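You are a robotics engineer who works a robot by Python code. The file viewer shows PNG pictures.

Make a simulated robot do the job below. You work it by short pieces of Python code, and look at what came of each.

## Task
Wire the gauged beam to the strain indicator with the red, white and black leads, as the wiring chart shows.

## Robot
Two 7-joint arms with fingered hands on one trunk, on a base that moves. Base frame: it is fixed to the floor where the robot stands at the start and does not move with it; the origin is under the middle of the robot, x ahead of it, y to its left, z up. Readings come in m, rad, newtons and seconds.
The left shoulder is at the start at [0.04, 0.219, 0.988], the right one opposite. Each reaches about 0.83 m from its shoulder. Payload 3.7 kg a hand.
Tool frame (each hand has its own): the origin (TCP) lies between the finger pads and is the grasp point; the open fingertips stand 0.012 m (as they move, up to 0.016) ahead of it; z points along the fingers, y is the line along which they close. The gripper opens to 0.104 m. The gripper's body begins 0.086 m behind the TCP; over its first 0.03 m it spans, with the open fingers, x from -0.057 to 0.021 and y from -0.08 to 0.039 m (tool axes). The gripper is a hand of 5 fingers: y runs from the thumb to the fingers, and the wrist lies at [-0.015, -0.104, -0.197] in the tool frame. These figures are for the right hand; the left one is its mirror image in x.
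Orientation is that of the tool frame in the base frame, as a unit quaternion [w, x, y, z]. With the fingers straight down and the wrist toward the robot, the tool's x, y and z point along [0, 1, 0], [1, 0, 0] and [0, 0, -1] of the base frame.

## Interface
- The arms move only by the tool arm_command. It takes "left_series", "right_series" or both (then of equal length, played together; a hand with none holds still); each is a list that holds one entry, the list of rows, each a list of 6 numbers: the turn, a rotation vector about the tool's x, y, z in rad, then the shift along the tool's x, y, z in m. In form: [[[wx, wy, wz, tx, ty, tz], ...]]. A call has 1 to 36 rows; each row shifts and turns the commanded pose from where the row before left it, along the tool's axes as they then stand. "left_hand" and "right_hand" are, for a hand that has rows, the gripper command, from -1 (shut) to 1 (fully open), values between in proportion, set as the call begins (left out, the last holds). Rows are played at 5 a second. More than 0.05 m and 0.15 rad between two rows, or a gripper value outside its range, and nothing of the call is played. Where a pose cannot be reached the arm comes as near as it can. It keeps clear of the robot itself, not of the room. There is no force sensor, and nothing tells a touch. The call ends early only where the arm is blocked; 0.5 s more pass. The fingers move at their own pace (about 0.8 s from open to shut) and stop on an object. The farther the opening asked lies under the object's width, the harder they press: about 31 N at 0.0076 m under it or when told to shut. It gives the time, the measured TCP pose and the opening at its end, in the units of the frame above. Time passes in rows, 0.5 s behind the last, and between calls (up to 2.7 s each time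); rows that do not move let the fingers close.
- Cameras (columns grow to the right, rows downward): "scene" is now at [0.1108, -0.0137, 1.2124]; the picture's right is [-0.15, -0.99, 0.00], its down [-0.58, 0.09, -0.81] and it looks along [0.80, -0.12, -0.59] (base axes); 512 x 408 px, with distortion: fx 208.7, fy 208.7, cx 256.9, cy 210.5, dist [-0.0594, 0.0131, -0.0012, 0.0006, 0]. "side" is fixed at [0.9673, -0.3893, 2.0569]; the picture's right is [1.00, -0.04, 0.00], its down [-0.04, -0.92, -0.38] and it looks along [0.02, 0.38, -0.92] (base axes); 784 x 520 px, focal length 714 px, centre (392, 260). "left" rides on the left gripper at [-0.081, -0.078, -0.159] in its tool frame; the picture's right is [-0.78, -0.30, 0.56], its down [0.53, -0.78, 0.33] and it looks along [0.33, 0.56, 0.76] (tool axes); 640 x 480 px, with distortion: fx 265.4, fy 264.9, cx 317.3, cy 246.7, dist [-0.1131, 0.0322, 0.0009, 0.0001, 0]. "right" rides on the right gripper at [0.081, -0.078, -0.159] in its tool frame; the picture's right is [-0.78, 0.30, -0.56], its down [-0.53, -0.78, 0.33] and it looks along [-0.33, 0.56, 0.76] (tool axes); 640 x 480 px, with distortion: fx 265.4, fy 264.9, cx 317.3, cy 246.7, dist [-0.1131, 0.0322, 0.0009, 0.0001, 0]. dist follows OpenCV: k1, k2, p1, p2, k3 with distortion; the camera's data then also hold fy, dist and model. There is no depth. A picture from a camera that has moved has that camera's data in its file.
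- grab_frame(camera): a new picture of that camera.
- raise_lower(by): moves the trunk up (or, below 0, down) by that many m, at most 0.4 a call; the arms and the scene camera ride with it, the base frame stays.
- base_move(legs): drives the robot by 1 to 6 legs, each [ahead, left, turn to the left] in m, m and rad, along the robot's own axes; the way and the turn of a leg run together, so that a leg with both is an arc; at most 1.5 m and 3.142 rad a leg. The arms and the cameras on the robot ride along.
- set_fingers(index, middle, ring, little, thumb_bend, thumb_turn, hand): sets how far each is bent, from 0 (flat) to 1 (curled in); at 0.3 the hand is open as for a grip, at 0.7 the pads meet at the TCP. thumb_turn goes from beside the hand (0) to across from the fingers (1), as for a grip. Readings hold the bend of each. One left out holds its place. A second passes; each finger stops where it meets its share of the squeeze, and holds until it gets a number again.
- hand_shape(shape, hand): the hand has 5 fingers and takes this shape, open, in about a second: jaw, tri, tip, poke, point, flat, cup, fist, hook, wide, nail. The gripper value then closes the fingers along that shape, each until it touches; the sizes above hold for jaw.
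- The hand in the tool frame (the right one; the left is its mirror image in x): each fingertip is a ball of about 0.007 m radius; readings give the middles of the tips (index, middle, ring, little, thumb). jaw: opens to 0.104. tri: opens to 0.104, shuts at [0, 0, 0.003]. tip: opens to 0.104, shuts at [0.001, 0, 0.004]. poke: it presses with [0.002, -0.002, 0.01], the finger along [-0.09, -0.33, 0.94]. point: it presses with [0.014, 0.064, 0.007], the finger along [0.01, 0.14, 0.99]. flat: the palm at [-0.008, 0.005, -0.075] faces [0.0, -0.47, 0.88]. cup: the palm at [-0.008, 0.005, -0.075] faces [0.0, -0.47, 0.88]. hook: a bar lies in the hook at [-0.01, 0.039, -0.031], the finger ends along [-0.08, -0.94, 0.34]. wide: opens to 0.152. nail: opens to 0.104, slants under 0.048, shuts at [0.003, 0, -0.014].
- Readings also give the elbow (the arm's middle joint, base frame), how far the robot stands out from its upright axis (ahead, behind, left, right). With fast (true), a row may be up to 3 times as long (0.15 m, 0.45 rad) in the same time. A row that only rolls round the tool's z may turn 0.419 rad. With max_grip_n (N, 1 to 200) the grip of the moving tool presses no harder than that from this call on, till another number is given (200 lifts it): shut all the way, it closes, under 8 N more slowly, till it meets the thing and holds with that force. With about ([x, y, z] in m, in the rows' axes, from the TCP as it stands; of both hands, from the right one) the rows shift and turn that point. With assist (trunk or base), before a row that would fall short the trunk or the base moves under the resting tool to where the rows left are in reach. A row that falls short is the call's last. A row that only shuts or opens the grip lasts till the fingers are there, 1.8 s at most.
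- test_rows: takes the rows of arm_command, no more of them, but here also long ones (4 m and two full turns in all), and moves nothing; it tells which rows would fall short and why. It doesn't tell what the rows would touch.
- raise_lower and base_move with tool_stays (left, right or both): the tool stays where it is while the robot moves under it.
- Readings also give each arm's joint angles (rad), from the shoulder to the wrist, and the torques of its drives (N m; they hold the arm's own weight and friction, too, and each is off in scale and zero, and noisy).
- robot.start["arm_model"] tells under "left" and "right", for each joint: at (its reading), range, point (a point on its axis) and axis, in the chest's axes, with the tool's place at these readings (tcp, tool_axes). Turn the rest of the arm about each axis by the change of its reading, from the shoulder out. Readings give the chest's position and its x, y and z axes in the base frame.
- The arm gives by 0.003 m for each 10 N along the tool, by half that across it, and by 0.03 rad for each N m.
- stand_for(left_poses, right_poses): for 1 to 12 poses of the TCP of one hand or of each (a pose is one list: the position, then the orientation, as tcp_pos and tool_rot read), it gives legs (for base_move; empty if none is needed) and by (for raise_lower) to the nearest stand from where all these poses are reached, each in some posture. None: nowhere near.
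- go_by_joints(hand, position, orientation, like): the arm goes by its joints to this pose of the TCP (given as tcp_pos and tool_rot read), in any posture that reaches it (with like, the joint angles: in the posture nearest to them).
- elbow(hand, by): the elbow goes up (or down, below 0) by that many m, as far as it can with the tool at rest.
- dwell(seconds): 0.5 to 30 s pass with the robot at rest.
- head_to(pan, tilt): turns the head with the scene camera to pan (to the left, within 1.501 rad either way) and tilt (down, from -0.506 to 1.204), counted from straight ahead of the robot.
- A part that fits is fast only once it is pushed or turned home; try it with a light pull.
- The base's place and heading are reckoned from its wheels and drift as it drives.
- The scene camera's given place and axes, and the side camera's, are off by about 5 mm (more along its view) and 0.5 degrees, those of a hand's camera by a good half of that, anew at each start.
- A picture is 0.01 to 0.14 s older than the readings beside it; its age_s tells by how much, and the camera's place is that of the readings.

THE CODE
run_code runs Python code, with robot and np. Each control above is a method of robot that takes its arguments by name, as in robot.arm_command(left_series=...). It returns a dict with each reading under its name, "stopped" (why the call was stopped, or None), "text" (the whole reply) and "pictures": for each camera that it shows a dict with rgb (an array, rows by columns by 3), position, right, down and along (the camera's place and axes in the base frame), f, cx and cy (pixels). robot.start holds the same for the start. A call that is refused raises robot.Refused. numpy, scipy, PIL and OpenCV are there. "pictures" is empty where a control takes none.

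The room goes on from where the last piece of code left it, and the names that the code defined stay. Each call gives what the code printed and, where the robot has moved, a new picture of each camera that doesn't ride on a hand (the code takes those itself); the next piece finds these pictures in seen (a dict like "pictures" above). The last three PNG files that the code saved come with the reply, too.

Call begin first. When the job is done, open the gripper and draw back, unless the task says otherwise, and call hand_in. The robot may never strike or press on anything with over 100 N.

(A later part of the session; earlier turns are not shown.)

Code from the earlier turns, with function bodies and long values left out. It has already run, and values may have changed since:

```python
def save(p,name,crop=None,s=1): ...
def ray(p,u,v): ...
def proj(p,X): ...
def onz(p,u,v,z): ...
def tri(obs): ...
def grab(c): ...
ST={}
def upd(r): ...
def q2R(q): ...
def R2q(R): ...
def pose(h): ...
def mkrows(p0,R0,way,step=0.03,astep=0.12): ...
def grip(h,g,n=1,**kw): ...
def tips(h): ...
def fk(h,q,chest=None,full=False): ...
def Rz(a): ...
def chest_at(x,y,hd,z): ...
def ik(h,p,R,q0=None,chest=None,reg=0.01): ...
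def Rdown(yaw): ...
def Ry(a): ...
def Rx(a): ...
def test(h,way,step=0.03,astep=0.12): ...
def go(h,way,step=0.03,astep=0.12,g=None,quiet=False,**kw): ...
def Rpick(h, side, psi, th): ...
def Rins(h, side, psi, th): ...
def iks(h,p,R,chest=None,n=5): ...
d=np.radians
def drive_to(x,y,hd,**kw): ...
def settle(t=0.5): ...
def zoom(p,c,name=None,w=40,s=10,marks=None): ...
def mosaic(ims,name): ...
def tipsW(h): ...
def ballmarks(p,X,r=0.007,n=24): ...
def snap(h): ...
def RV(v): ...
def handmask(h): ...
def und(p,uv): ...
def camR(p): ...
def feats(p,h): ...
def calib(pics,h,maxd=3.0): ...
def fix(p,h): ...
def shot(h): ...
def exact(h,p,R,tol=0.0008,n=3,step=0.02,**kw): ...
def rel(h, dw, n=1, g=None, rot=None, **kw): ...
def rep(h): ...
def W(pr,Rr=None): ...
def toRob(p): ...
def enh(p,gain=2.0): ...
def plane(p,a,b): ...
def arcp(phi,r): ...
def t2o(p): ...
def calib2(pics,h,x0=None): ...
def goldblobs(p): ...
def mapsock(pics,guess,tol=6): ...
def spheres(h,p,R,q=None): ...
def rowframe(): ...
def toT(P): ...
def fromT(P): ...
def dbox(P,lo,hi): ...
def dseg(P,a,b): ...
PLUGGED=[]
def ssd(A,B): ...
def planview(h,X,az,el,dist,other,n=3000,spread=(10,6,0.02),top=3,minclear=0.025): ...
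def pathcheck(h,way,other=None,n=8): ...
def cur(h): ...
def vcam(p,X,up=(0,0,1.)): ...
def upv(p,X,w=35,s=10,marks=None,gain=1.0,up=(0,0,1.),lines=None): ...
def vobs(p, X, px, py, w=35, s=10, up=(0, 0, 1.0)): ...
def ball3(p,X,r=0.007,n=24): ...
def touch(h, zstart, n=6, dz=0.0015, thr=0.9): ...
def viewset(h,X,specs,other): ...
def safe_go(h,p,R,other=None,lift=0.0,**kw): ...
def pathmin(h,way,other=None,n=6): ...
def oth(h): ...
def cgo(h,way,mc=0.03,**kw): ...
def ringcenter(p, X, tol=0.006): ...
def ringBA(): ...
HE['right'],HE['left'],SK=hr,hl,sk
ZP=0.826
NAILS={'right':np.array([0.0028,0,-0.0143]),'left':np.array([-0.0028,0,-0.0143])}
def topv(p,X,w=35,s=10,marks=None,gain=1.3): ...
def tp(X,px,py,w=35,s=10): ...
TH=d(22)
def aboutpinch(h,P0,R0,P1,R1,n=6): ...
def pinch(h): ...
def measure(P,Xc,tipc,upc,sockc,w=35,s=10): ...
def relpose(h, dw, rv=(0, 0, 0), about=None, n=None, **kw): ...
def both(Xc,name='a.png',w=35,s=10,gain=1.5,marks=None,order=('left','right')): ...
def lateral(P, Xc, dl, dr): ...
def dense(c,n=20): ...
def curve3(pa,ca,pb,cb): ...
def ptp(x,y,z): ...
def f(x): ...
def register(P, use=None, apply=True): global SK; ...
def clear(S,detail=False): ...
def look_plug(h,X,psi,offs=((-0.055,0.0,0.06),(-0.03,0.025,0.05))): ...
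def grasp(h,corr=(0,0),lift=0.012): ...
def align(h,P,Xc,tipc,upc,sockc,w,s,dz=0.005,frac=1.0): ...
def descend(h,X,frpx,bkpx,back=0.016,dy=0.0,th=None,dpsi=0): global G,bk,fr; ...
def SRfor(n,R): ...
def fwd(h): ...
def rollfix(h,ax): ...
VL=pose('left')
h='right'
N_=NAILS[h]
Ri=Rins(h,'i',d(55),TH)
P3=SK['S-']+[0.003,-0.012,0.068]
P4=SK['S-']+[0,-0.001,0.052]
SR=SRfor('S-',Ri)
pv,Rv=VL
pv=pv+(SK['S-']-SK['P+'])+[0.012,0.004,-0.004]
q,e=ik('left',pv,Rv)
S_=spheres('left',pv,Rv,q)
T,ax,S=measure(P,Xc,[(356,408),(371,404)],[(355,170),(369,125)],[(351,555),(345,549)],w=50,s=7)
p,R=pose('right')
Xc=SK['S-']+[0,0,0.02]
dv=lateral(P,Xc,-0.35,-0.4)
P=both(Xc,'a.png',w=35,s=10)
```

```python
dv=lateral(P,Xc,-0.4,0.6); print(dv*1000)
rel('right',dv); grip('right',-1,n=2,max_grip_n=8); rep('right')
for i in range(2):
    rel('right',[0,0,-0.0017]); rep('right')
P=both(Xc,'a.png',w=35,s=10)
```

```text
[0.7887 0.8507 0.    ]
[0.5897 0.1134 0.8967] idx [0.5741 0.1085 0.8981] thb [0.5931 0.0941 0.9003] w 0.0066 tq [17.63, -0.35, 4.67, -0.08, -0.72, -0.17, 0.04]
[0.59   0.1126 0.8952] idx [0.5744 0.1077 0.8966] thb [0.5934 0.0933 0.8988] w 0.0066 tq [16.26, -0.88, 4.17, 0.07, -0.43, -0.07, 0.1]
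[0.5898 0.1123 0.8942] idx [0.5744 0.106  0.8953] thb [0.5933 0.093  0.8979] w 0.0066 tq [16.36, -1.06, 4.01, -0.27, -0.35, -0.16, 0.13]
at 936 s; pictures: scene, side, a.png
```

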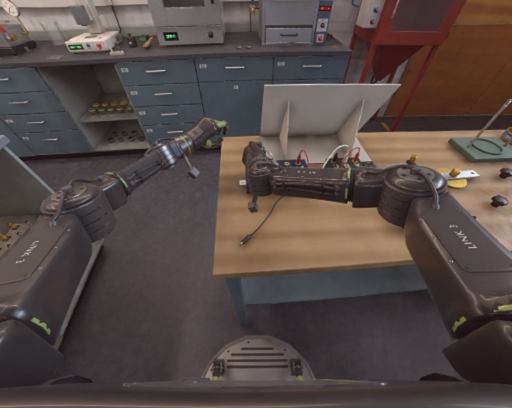

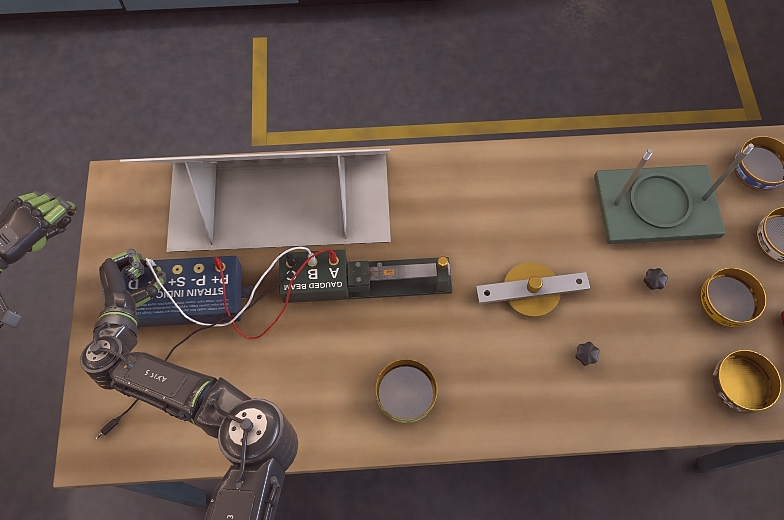

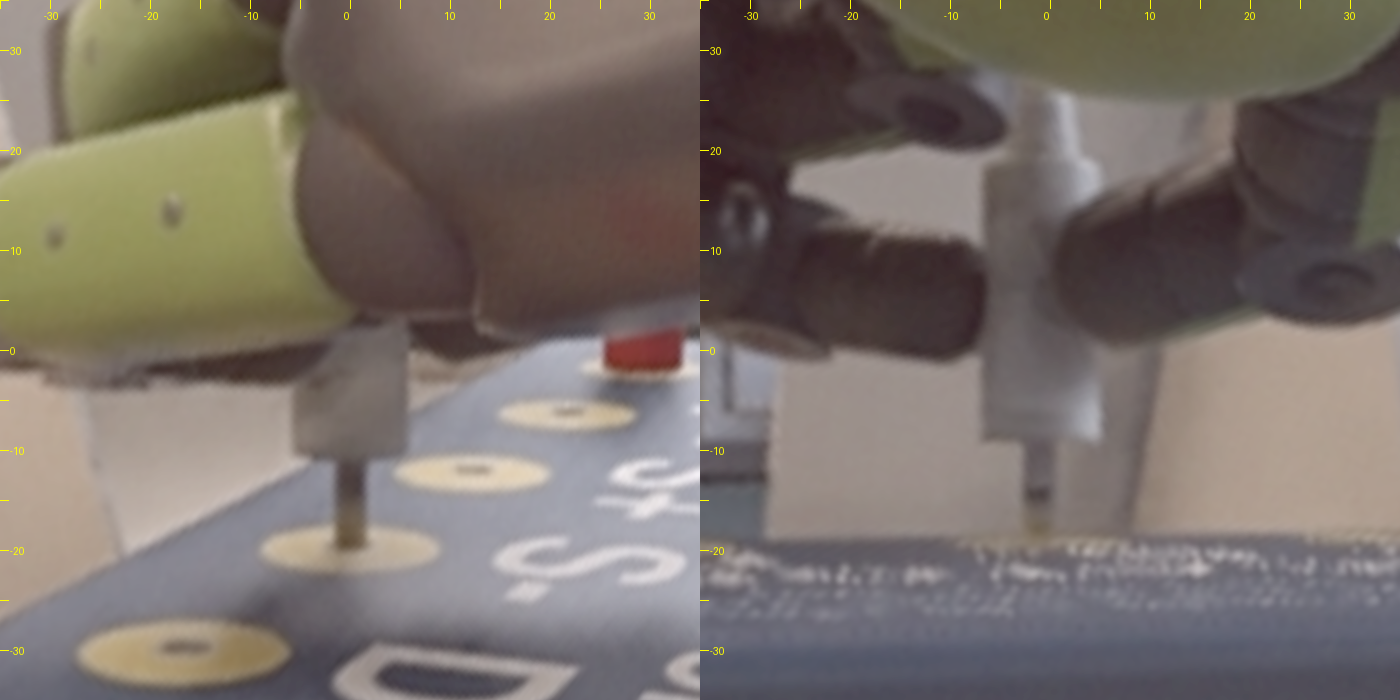

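```python
fw=fwd('right')
rel('right',[0,0,0.001]); grip('right',-0.68,n=2,max_grip_n=5); rep('right')
z=pinch('right')[2]
rel('right',0.005*fw+[0,0,0.9135-z],n=3); rep('right')
Xd=SK['S-']+[0,0,0.03]
P=both(Xd,'a.png',w=35,s=10)
```

```text
[0.5902 0.1136 0.8941] idx [0.5696 0.1122 0.8957] thb [0.5954 0.0918 0.8975] w 0.0166 tq [18.14, -0.91, 4.75, 0.11, -0.75, -0.29, 0.03]
[0.5924 0.1163 0.9089] idx [0.5718 0.1149 0.9105] thb [0.5976 0.0945 0.9123] w 0.0166 tq [18.41, -0.14, 4.69, -0.16, -0.78, -0.23, 0.02]
at 939 s; pictures: scene, side, a.png
```

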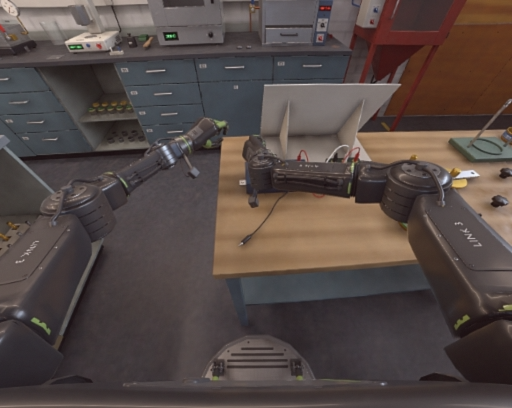

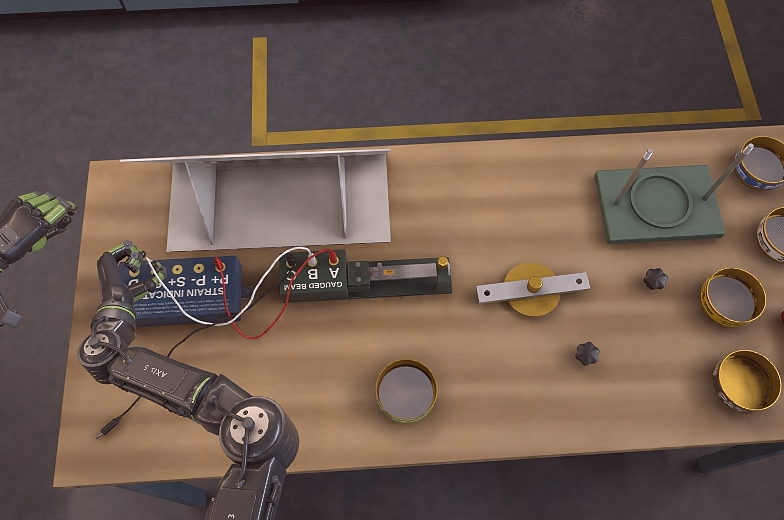

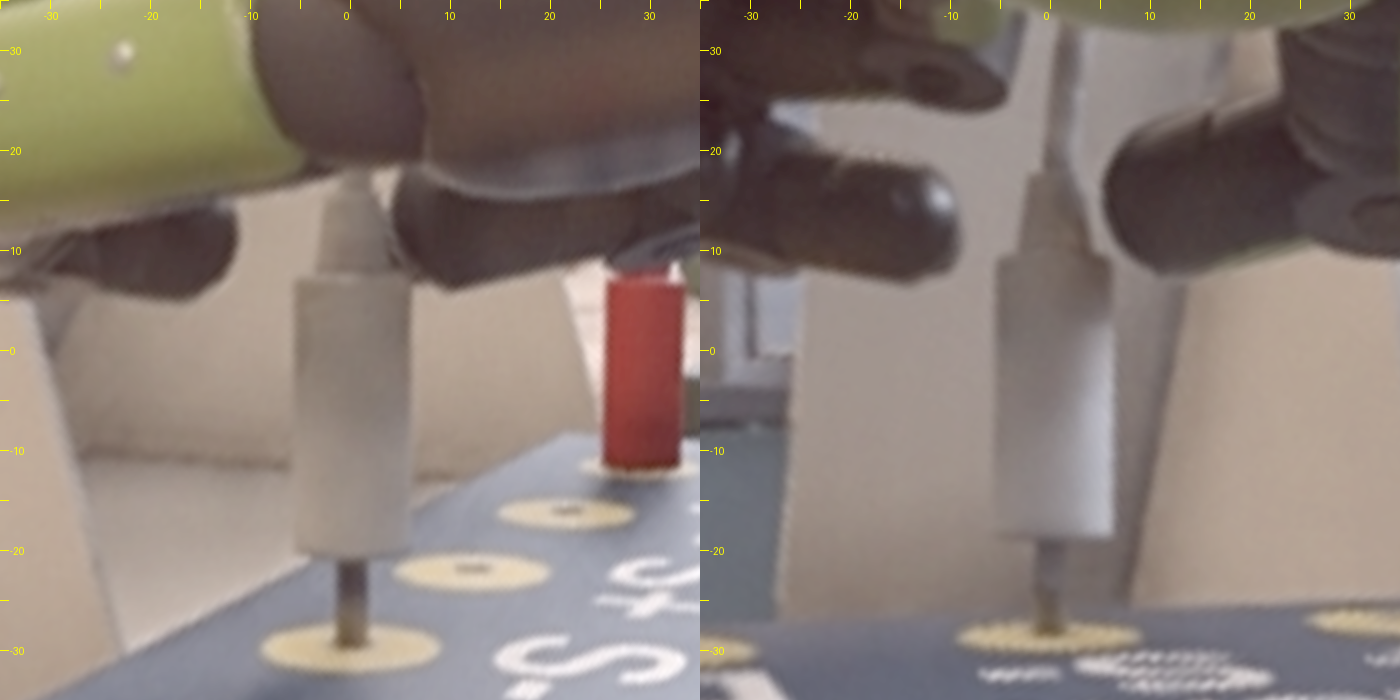

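```python
rel('right',[0,0,0.001]); grip('right',-1,n=5,max_grip_n=8); rep('right')
A=[shot('left'),shot('right')]
for i in range(3):
    rel('right',[0,0,-0.003]); rep('right')
    if ST['right_joint torques'][0]<18-0.6*14: break
P=both(Xd,'a.png',w=35,s=10); mosaic([upv(p,Xd,w=35,s=6,gain=1.5) for p in A],'b.png')
```

```text
[0.5923 0.1173 0.9115] idx [0.5794 0.1094 0.9125] thb [0.5936 0.0976 0.9153] w 0.0029 tq [17.51, -0.85, 4.36, -0.11, -0.59, -0.16, 0.06]
[0.5919 0.1172 0.9088] idx [0.579  0.1093 0.9098] thb [0.5932 0.0975 0.9125] w 0.0029 tq [15.69, -0.76, 3.46, -0.24, -0.03, -0.07, 0.08]
[0.592  0.1158 0.9057] idx [0.5791 0.1079 0.9067] thb [0.5925 0.0972 0.9098] w 0.0019 tq [15.28, -0.71, 3.66, -0.26, -0.08, -0.04, 0.11]
[0.5911 0.1162 0.9053] idx [0.5782 0.1083 0.9063] thb [0.5915 0.0976 0.9094] w 0.0019 tq [13.78, -0.76, 3.01, -0.32, 0.17, 0.07, 0.23]
at 943 s; pictures: scene, side, a.png, b.png
```

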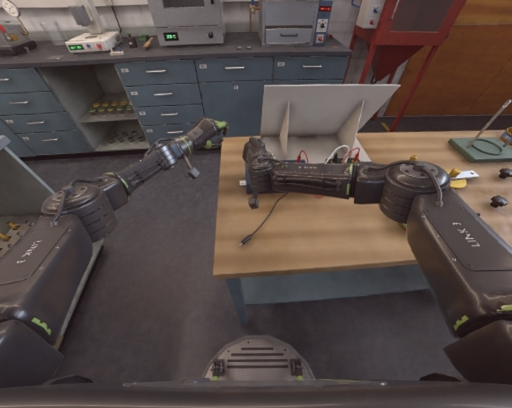

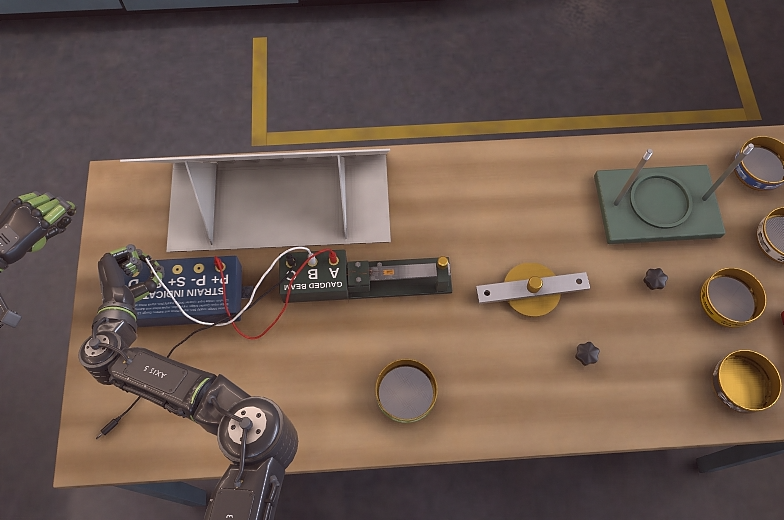

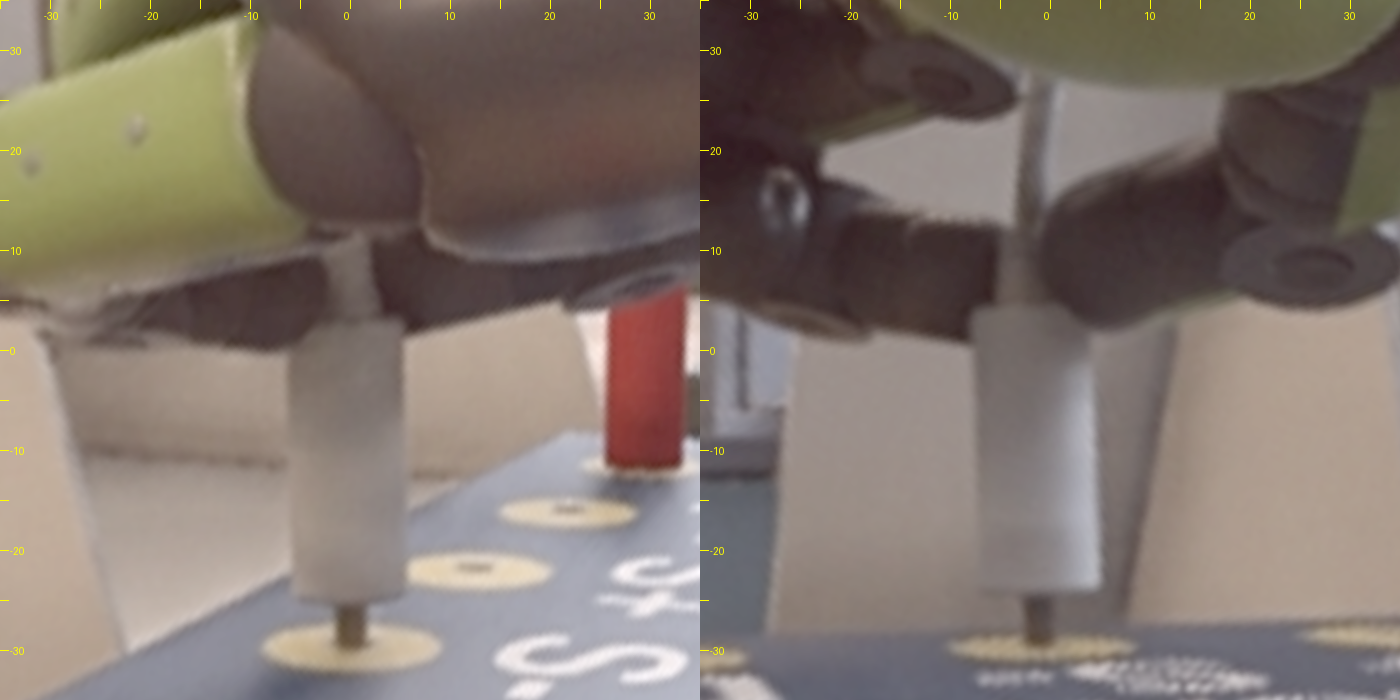

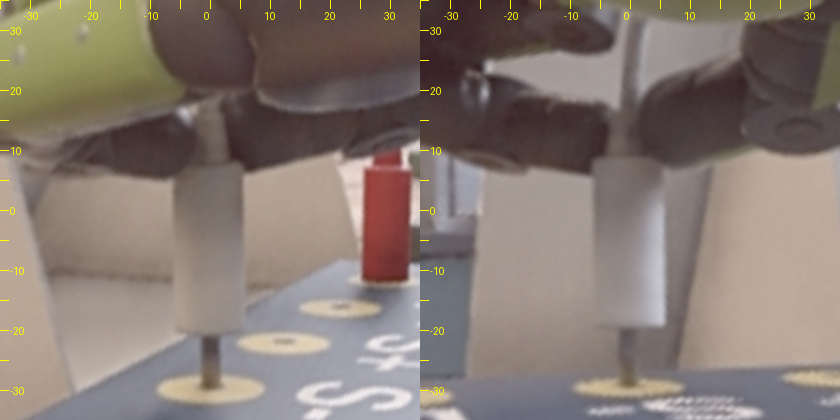

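```python
dv=lateral(P,Xd,0.7,1.1); print(dv*1000)
rel('right',dv); rep('right')
for i in range(4):
    rel('right',[0,0,-0.0027]); rep('right')
    if ST['right_joint torques'][0]<18-0.6*15.5: break
P=both(Xd,'a.png',w=35,s=10)
```

```text
[ 1.0744 -0.237   0.    ]
[0.5914 0.1164 0.9051] idx [0.5785 0.1085 0.9061] thb [0.5918 0.0978 0.9092] w 0.0019 tq [13.87, 0.27, 3.01, -0.2, 0.25, 0.01, 0.17]
[0.5922 0.1173 0.9051] idx [0.5793 0.1094 0.9061] thb [0.5926 0.0987 0.9091] w 0.002 tq [11.81, -0.59, 2.05, -0.49, 0.59, 0.13, 0.25]
[0.5916 0.1156 0.9032] idx [0.5787 0.1077 0.9042] thb [0.592  0.097  0.9072] w 0.002 tq [10.22, -0.52, 1.68, -0.2, 0.96, 0.13, 0.34]
[0.5916 0.1179 0.8992] idx [0.5787 0.11   0.9002] thb [0.592  0.0993 0.9033] w 0.0023 tq [11.47, -0.09, 1.82, -0.15, 0.66, -0.08, 0.32]
[0.5915 0.118  0.8989] idx [0.5786 0.1101 0.8998] thb [0.5919 0.0994 0.9029] w 0.0024 tq [9.33, -0.25, 1.18, -0.38, 1.21, 0.3, 0.3]
at 945 s; pictures: scene, side, a.png
```

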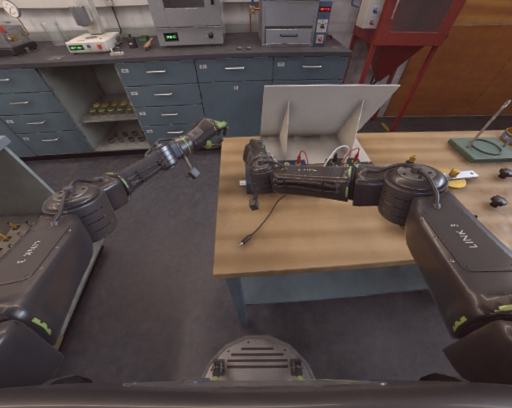

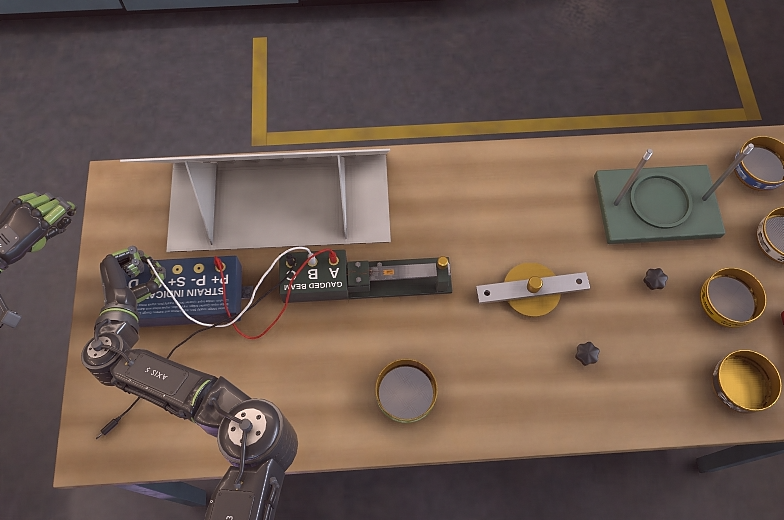

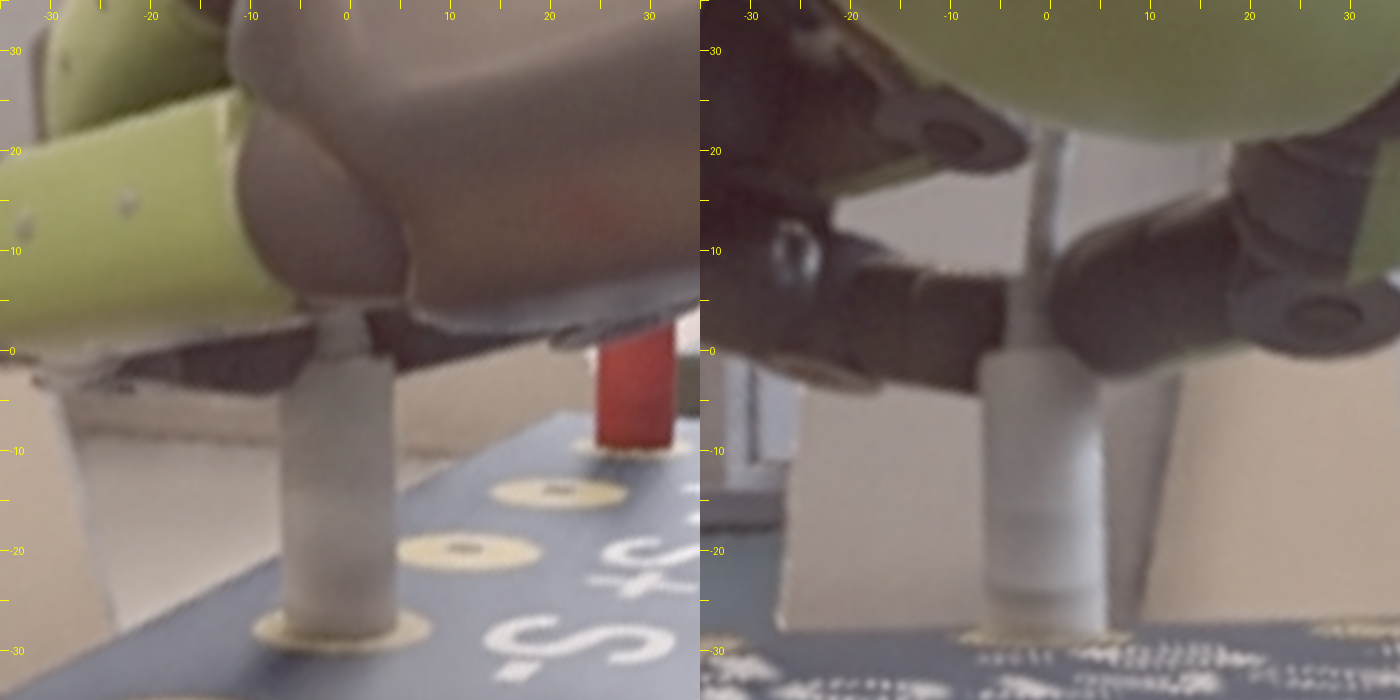

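```python
h='right'
rel(h,[0,0,0.009],n=2); rep(h)
for i in range(2):
    rel(h,[0,0,0.0018]); rep(h)
rel(h,[0,0,-0.002]); grip(h,-0.65,n=3,max_grip_n=5); rep(h)
rel(h,[0,0,0.004]-0.018*fw,n=2); rel(h,[0,0,0.015]-0.035*fw+[-0.015,0,0],n=3); rep(h)
P=[shot('left'),shot('right')]
mosaic([upv(p,Xd,w=50,s=7,gain=1.5) for p in P],'a.png'); save(P[1],'b.png',s=1.5)
PLUGGED.append('S-')
```

```text
[0.5937 0.1169 0.8995] idx [0.5808 0.109  0.9005] thb [0.5938 0.097  0.904 ] w 0.002 tq [16.94, -0.87, 4.14, -0.46, -0.78, -0.5, 0.07]
[0.5937 0.1168 0.8997] idx [0.5808 0.1089 0.9007] thb [0.5938 0.0969 0.9042] w 0.0016 tq [18.5, 0.03, 4.81, 0.03, -0.79, -0.56, -0.04]
[0.5937 0.1173 0.9051] idx [0.5813 0.1082 0.9066] thb [0.5938 0.0974 0.9096] w 0.001 tq [18.2, -0.81, 4.7, 0.15, -0.81, -0.21, 0.02]
[0.5932 0.1181 0.9018] idx [0.5709 0.1162 0.9044] thb [0.5986 0.0958 0.9044] w 0.0183 tq [17.79, -1.35, 4.69, -0.2, -0.75, -0.19, 0.08]
[0.5479 0.0737 0.9209] idx [0.5256 0.0718 0.9235] thb [0.5533 0.0514 0.9235] w 0.0183 tq [17.14, -0.41, 4.84, -0.21, -0.77, -0.24, 0.06]
at 953 s; pictures: scene, side, a.png, b.png
```

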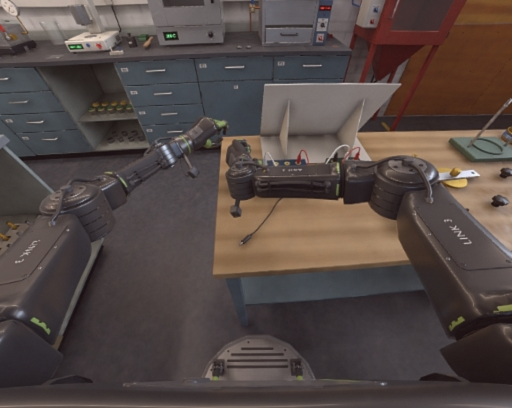

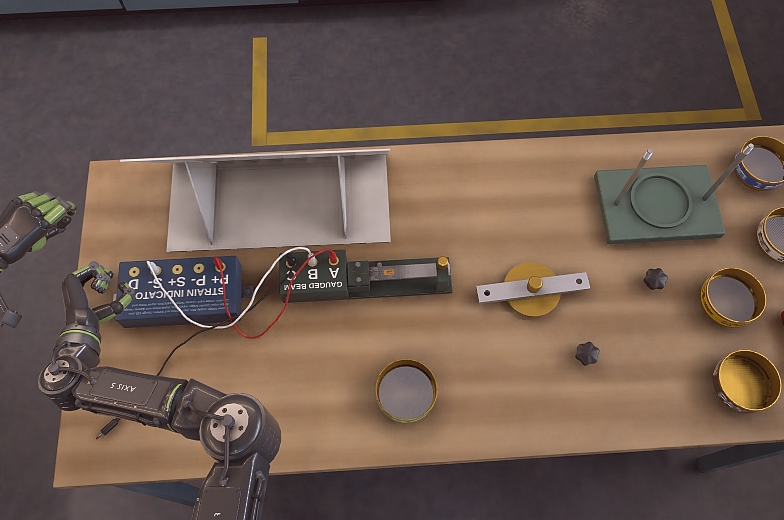

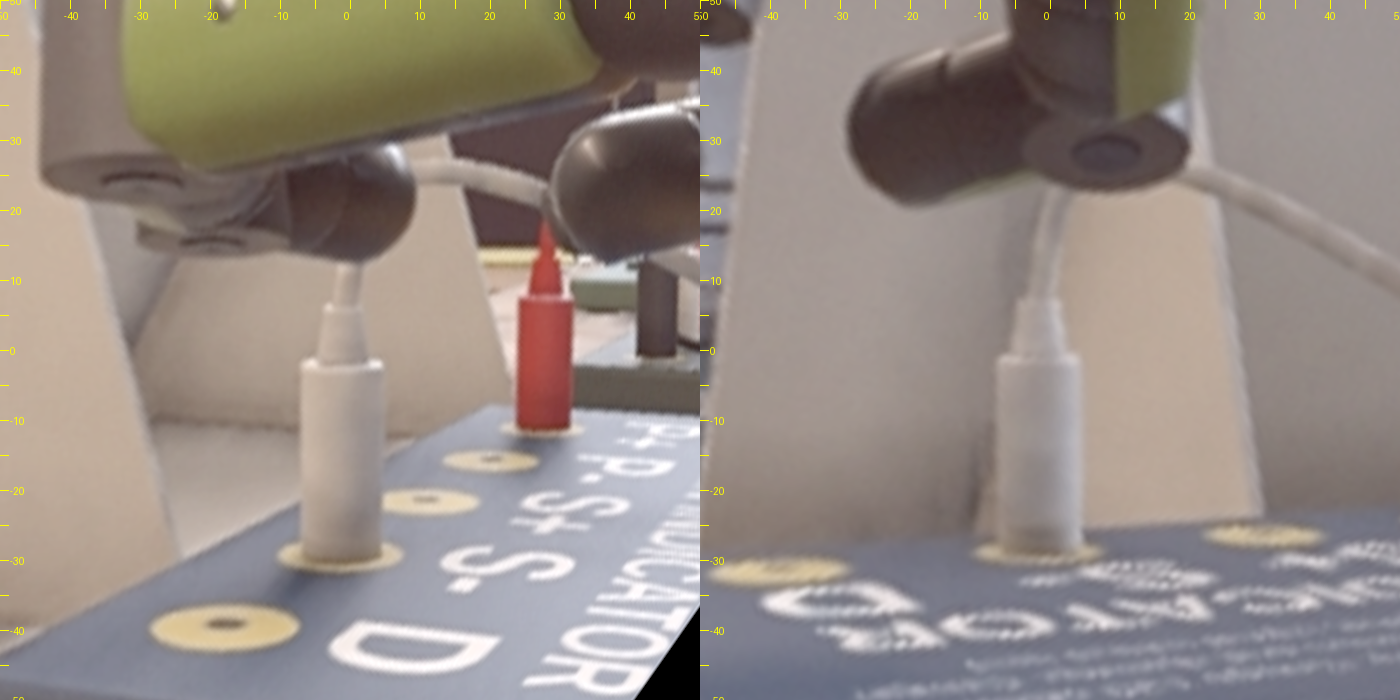

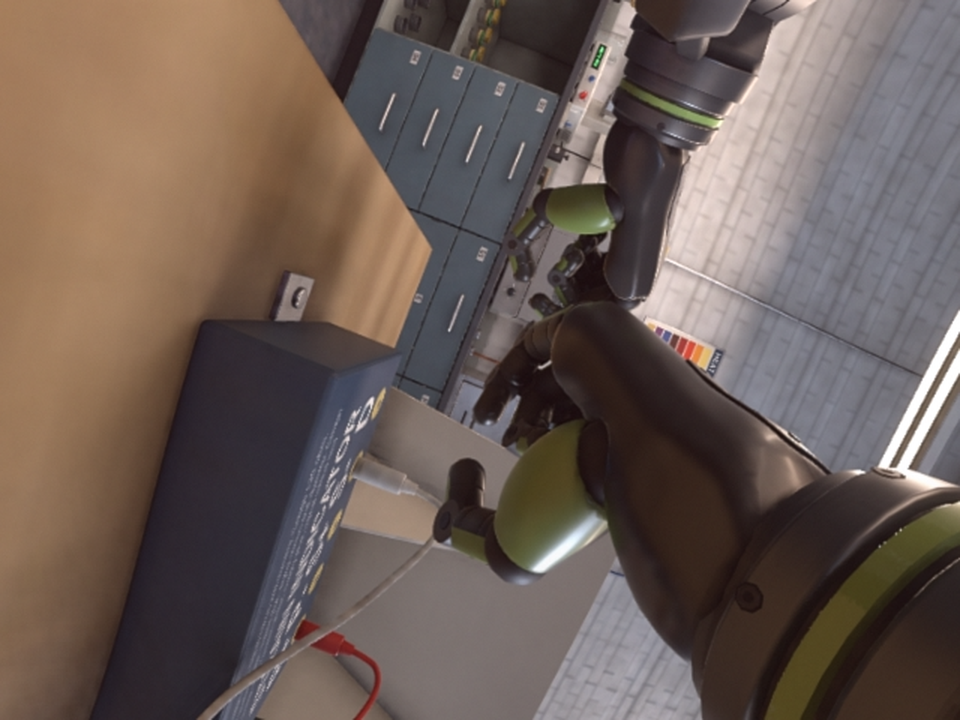

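```python
VL=pose('left'); p,R=VL
cgo('left',[(p+[-0.08,-0.02,0.01],R)],quiet=True)
h='right'; p0,R0=pose(h); N0=pinch(h); X=np.array([0.532,-0.168,ZP]); R1=Rpick(h,'i',d(228),TH)
way=[(p0+[-0.0,-0.03,0.045],R0)]+aboutpinch(h,N0+[0,-0.03,0.045],R0,X+[0.04,0.045,0.11],R1)
pathcheck(h,way,oth(h))
if cgo(h,way,quiet=True):
    P=look_plug(h,X,d(228),offs=((-0.055,-0.005,0.065),(-0.032,0.0,0.05)))
```

```text
path right clear {'ind': (0.052, 1), 'plugS-': (0.054, 1), 'table': (0.057, 14), 'plugP+': (0.138, 8)} other 0.129 ikerr 0.0 qend [ 1.17  0.62 -1.12  1.82  1.43 -1.11  0.39]
at 961 s; pictures: scene, side, a.png, b.png
```

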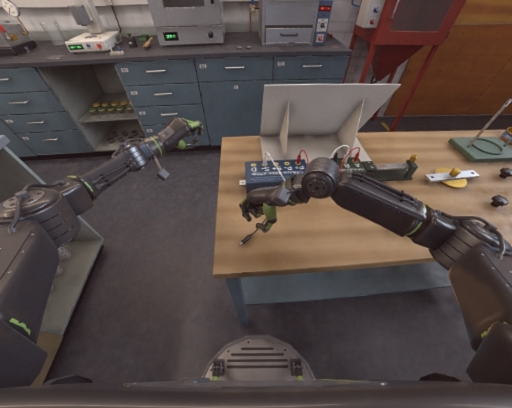

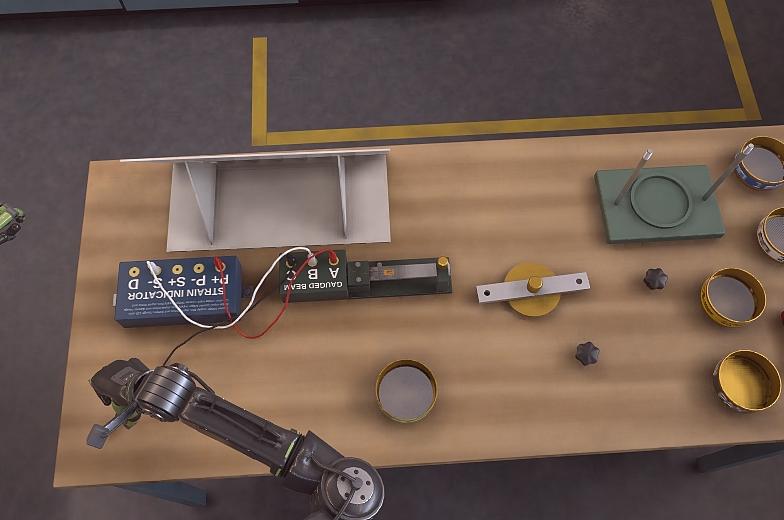

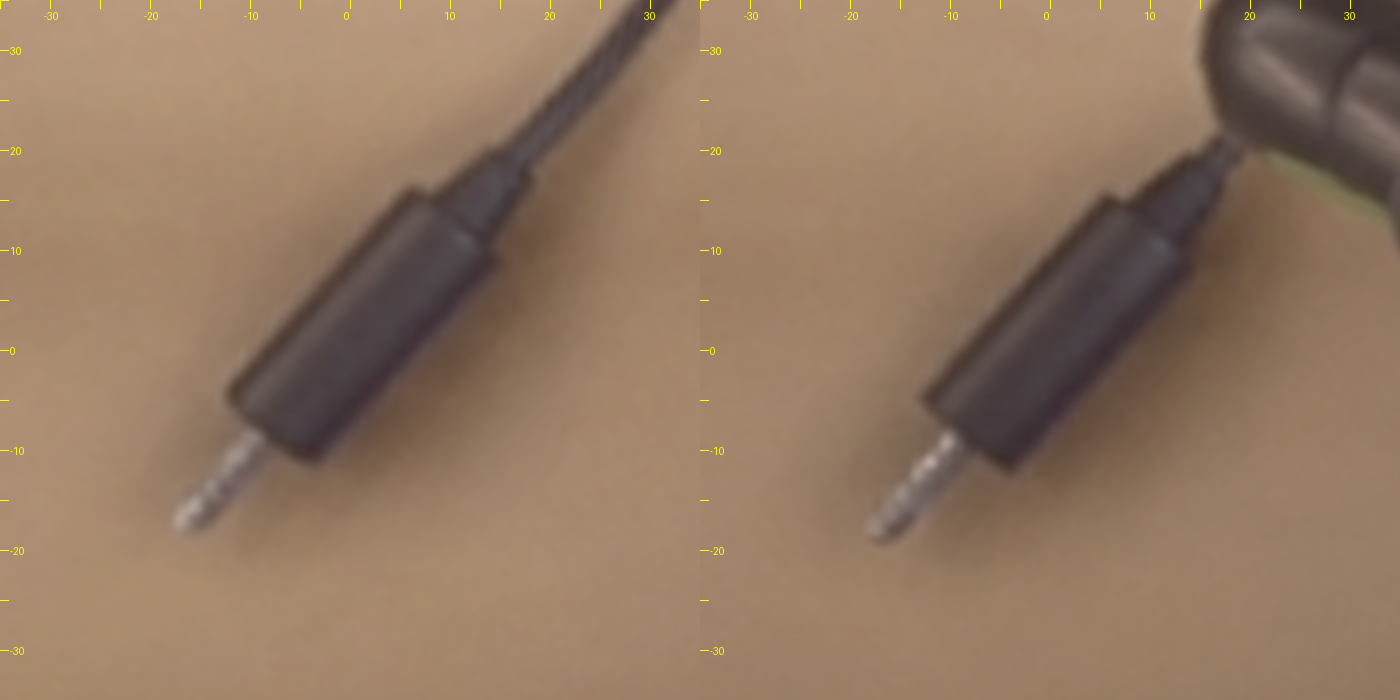

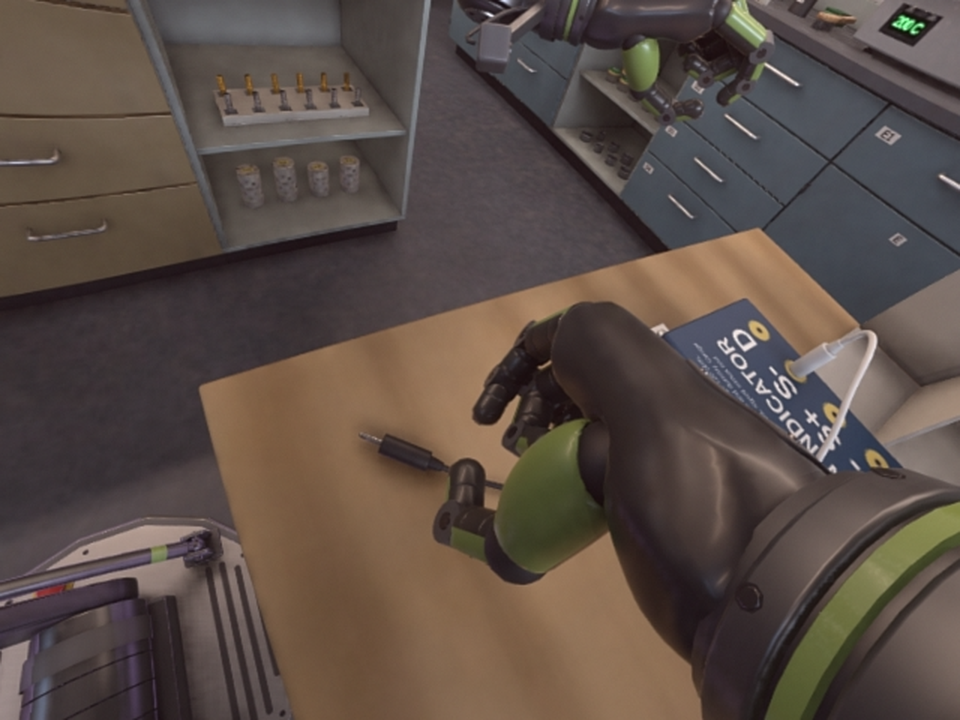

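```python
p=descend('right',X,(268,433),(452,227),back=0.017); rep('right')
```

```text
G [ 0.5351 -0.1636  0.826 ] -131.77135213036433 {'table': (-0.0, 0), 'ind': (0.112, 10), 'plugS-': (0.184, 10), 'plugP+': (0.229, 10)}
err [-0.7559  0.3817 -0.4837]
[ 0.5326 -0.1653  0.8252] idx [ 0.5213 -0.1519  0.8393] thb [ 0.5472 -0.1746  0.8405] w 0.0183 tq [13.31, -0.31, 4.5, 1.47, 0.06, 1.31, -0.13]
at 963 s; pictures: scene, side, a.png, b.png
```

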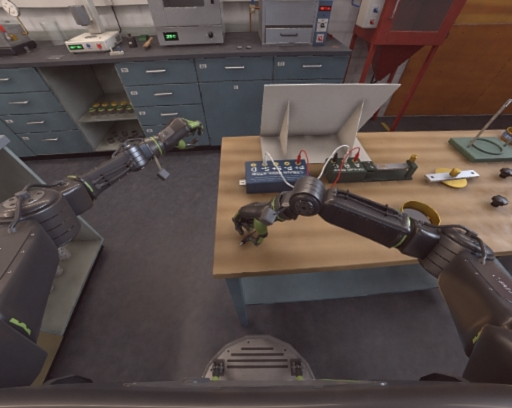

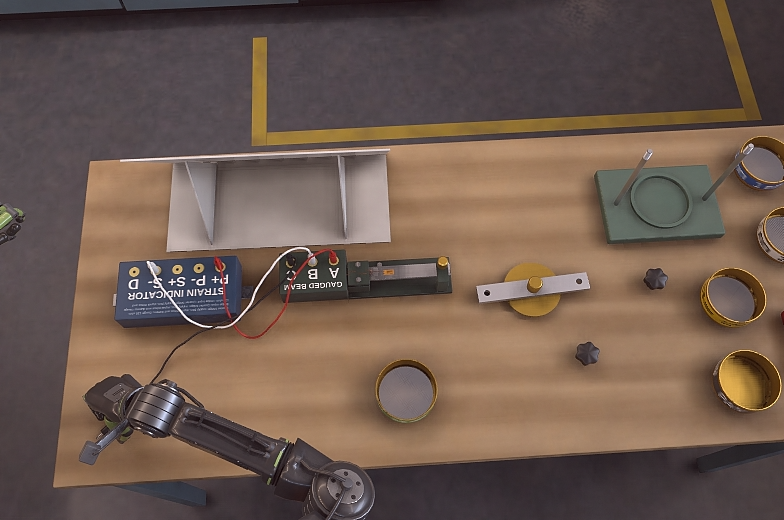

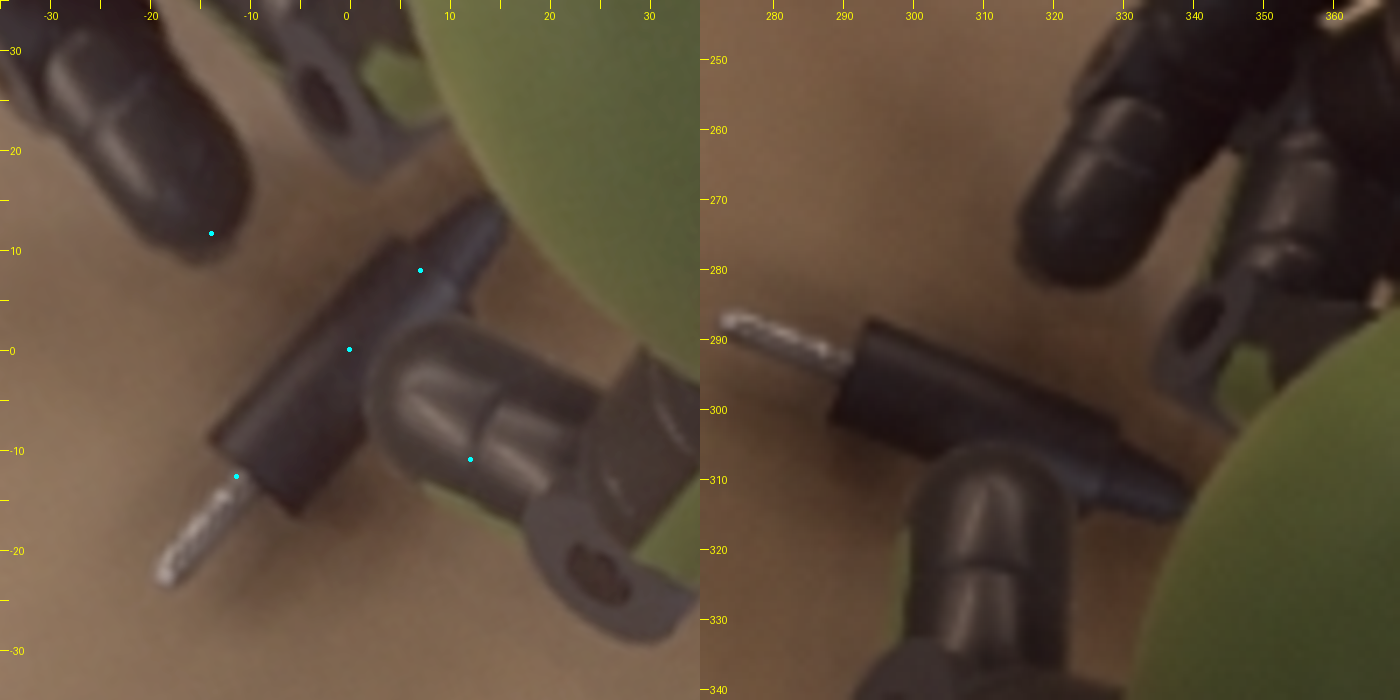

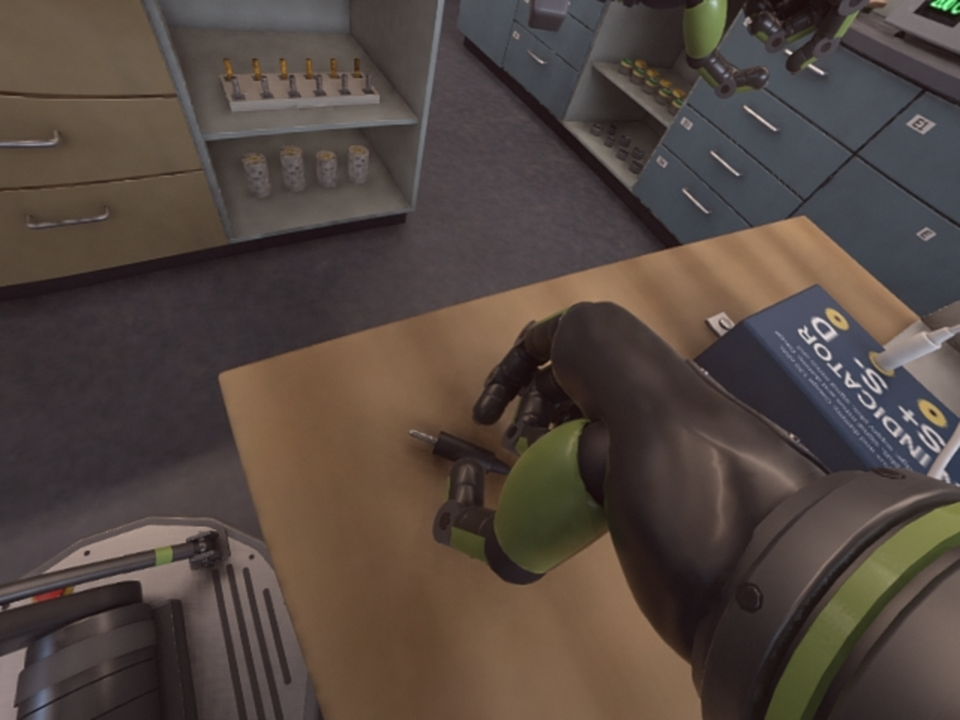

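```python
grasp('right',(0.3,-0.3))
```

```text
z 0.831 tq 13.04
  z 0.8282 tq 13.22
  z 0.8277 tq 13.3
[ 0.5337 -0.1654  0.8123] idx [ 0.527  -0.1575  0.8268] thb [ 0.5459 -0.1722  0.828 ] w 0.0083 tq [12.96, 0.42, 4.02, 1.8, 0.19, 0.7, -0.19]
[ 0.5329 -0.1647  0.8256] idx [ 0.5256 -0.1571  0.8384] thb [ 0.5451 -0.1714  0.8413] w 0.008 tq [13.87, -0.32, 4.98, 1.88, 0.14, 1.09, -0.02]
at 968 s; pictures: scene, side, a.png
```

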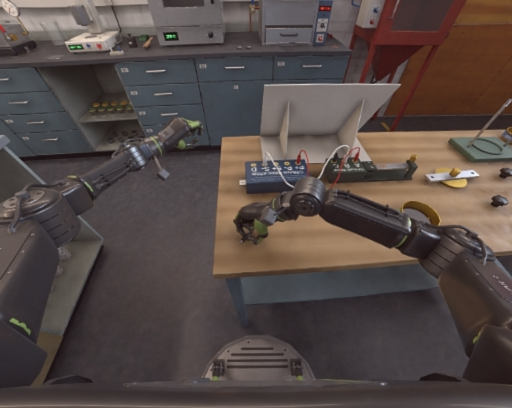

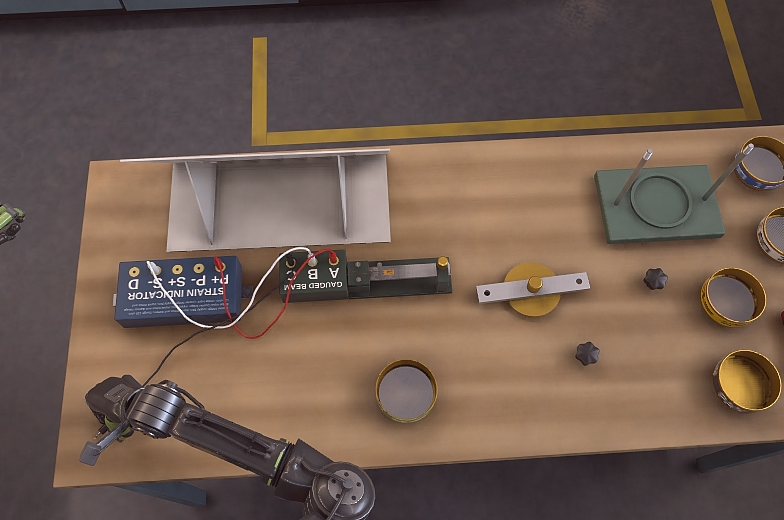

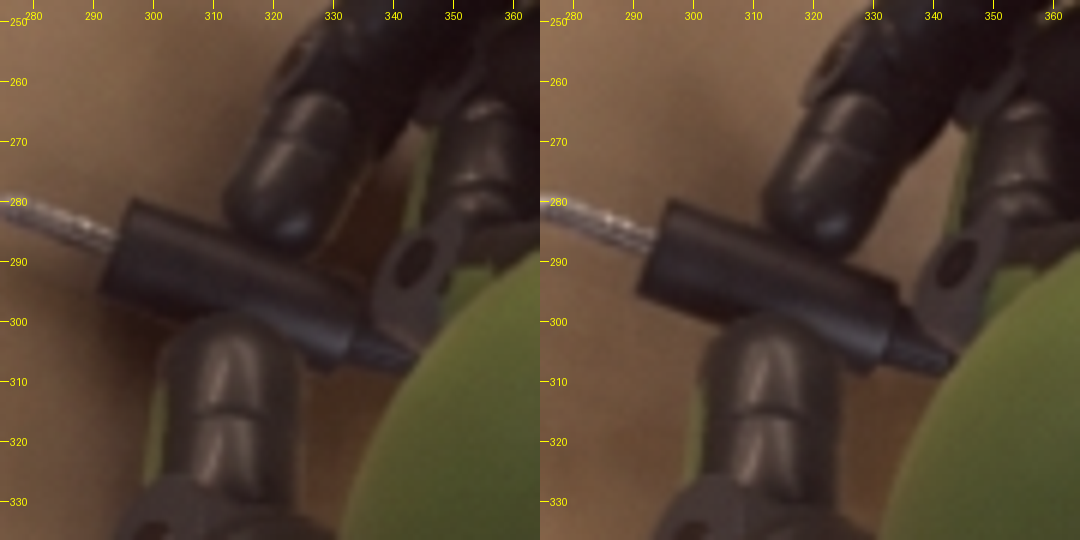

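```python
h='right'; p0,R0=pose(h); N0=pinch(h); N_=NAILS[h]
Ri=Rins(h,'i',d(53),TH)
P1=np.array([0.545,-0.09,0.875]); P2=np.array([0.545,0.02,0.945]); P3=SK['D']+[-0.005,-0.015,0.065]; P4=SK['D']+[-0.002,-0.001,0.052]
way=[(N0+[0.008,0.02,0.012]-R0@N_,R0),(P1-R0@N_,R0)]+aboutpinch(h,P1,R0,P2,Ri,n=8)+[(P3-Ri@N_,Ri),(P4-Ri@N_,Ri)]
for pp,RR in way: print(clear(spheres(h,pp,RR),True))
print('seated',clear(spheres(h,SK['D']+[0,0,0.026]-Ri@N_,Ri),True))
wc,wo,we=pathmin(h,way,oth(h)); print(wc,wo,we)
if wc>0.005 and wo>0.03 and we<0.01:
    go(h,way[:2],step=0.008,quiet=True); A=shot(h)
    go(h,way[2:10],step=0.015,astep=0.08,quiet=True); B=shot(h); rep(h)
    mosaic([zoom(enh(p,1.1),(320,292),w=50,s=4) for p in (A,B)],'a.png'); save(B,'b.png',s=1.5)
```

```text
{'table': (0.023, 0), 'ind': (0.098, 10), 'plugS-': (0.163, 10), 'plugP+': (0.207, 10)}
{'table': (0.046, 0), 'ind': (0.054, 7), 'plugS-': (0.114, 10), 'plugP+': (0.165, 10)}
{'ind': (0.054, 7), 'table': (0.055, 1), 'plugS-': (0.113, 7), 'plugP+': (0.171, 10)}
{'ind': (0.061, 7), 'table': (0.064, 1), 'plugS-': (0.107, 7), 'plugP+': (0.171, 7)}
{'ind': (0.057, 2), 'table': (0.072, 1), 'plugS-': (0.106, 7), 'plugP+': (0.173, 7)}
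{'ind': (0.054, 0), 'table': (0.081, 1), 'plugS-': (0.108, 7), 'plugP+': (0.178, 7)}
{'ind': (0.051, 0), 'table': (0.09, 1), 'plugS-': (0.113, 7), 'plugP+': (0.185, 7)}
{'ind': (0.053, 0), 'table': (0.098, 1), 'plugS-': (0.102, 0), 'plugP+': (0.179, 8)}
{'ind': (0.059, 0), 'plugS-': (0.093, 0), 'table': (0.099, 14), 'plugP+': (0.171, 8)}
{'ind': (0.068, 0), 'table': (0.074, 14), 'plugS-': (0.086, 0), 'plugP+': (0.163, 8)}
{'plugS-': (0.038, 1), 'ind': (0.057, 0), 'table': (0.063, 14), 'plugP+': (0.127, 8)}
{'plugS-': (0.021, 1), 'ind': (0.044, 0), 'table': (0.05, 14), 'plugP+': (0.116, 8)}
seated {'plugS-': (0.014, 1), 'ind': (0.018, 0), 'table': (0.024, 14), 'plugP+': (0.112, 8)}
0.013153066998585324 0.11211210984055829 1.3014351771956305e-05
[0.5538 0.0321 0.9394] idx [0.5377 0.0282 0.9403] thb [0.555  0.0126 0.942 ] w 0.0069 tq [16.37, -0.43, 4.89, -0.05, -0.9, -0.09, 0.1]
at 977 s; pictures: scene, side, a.png, b.png
```

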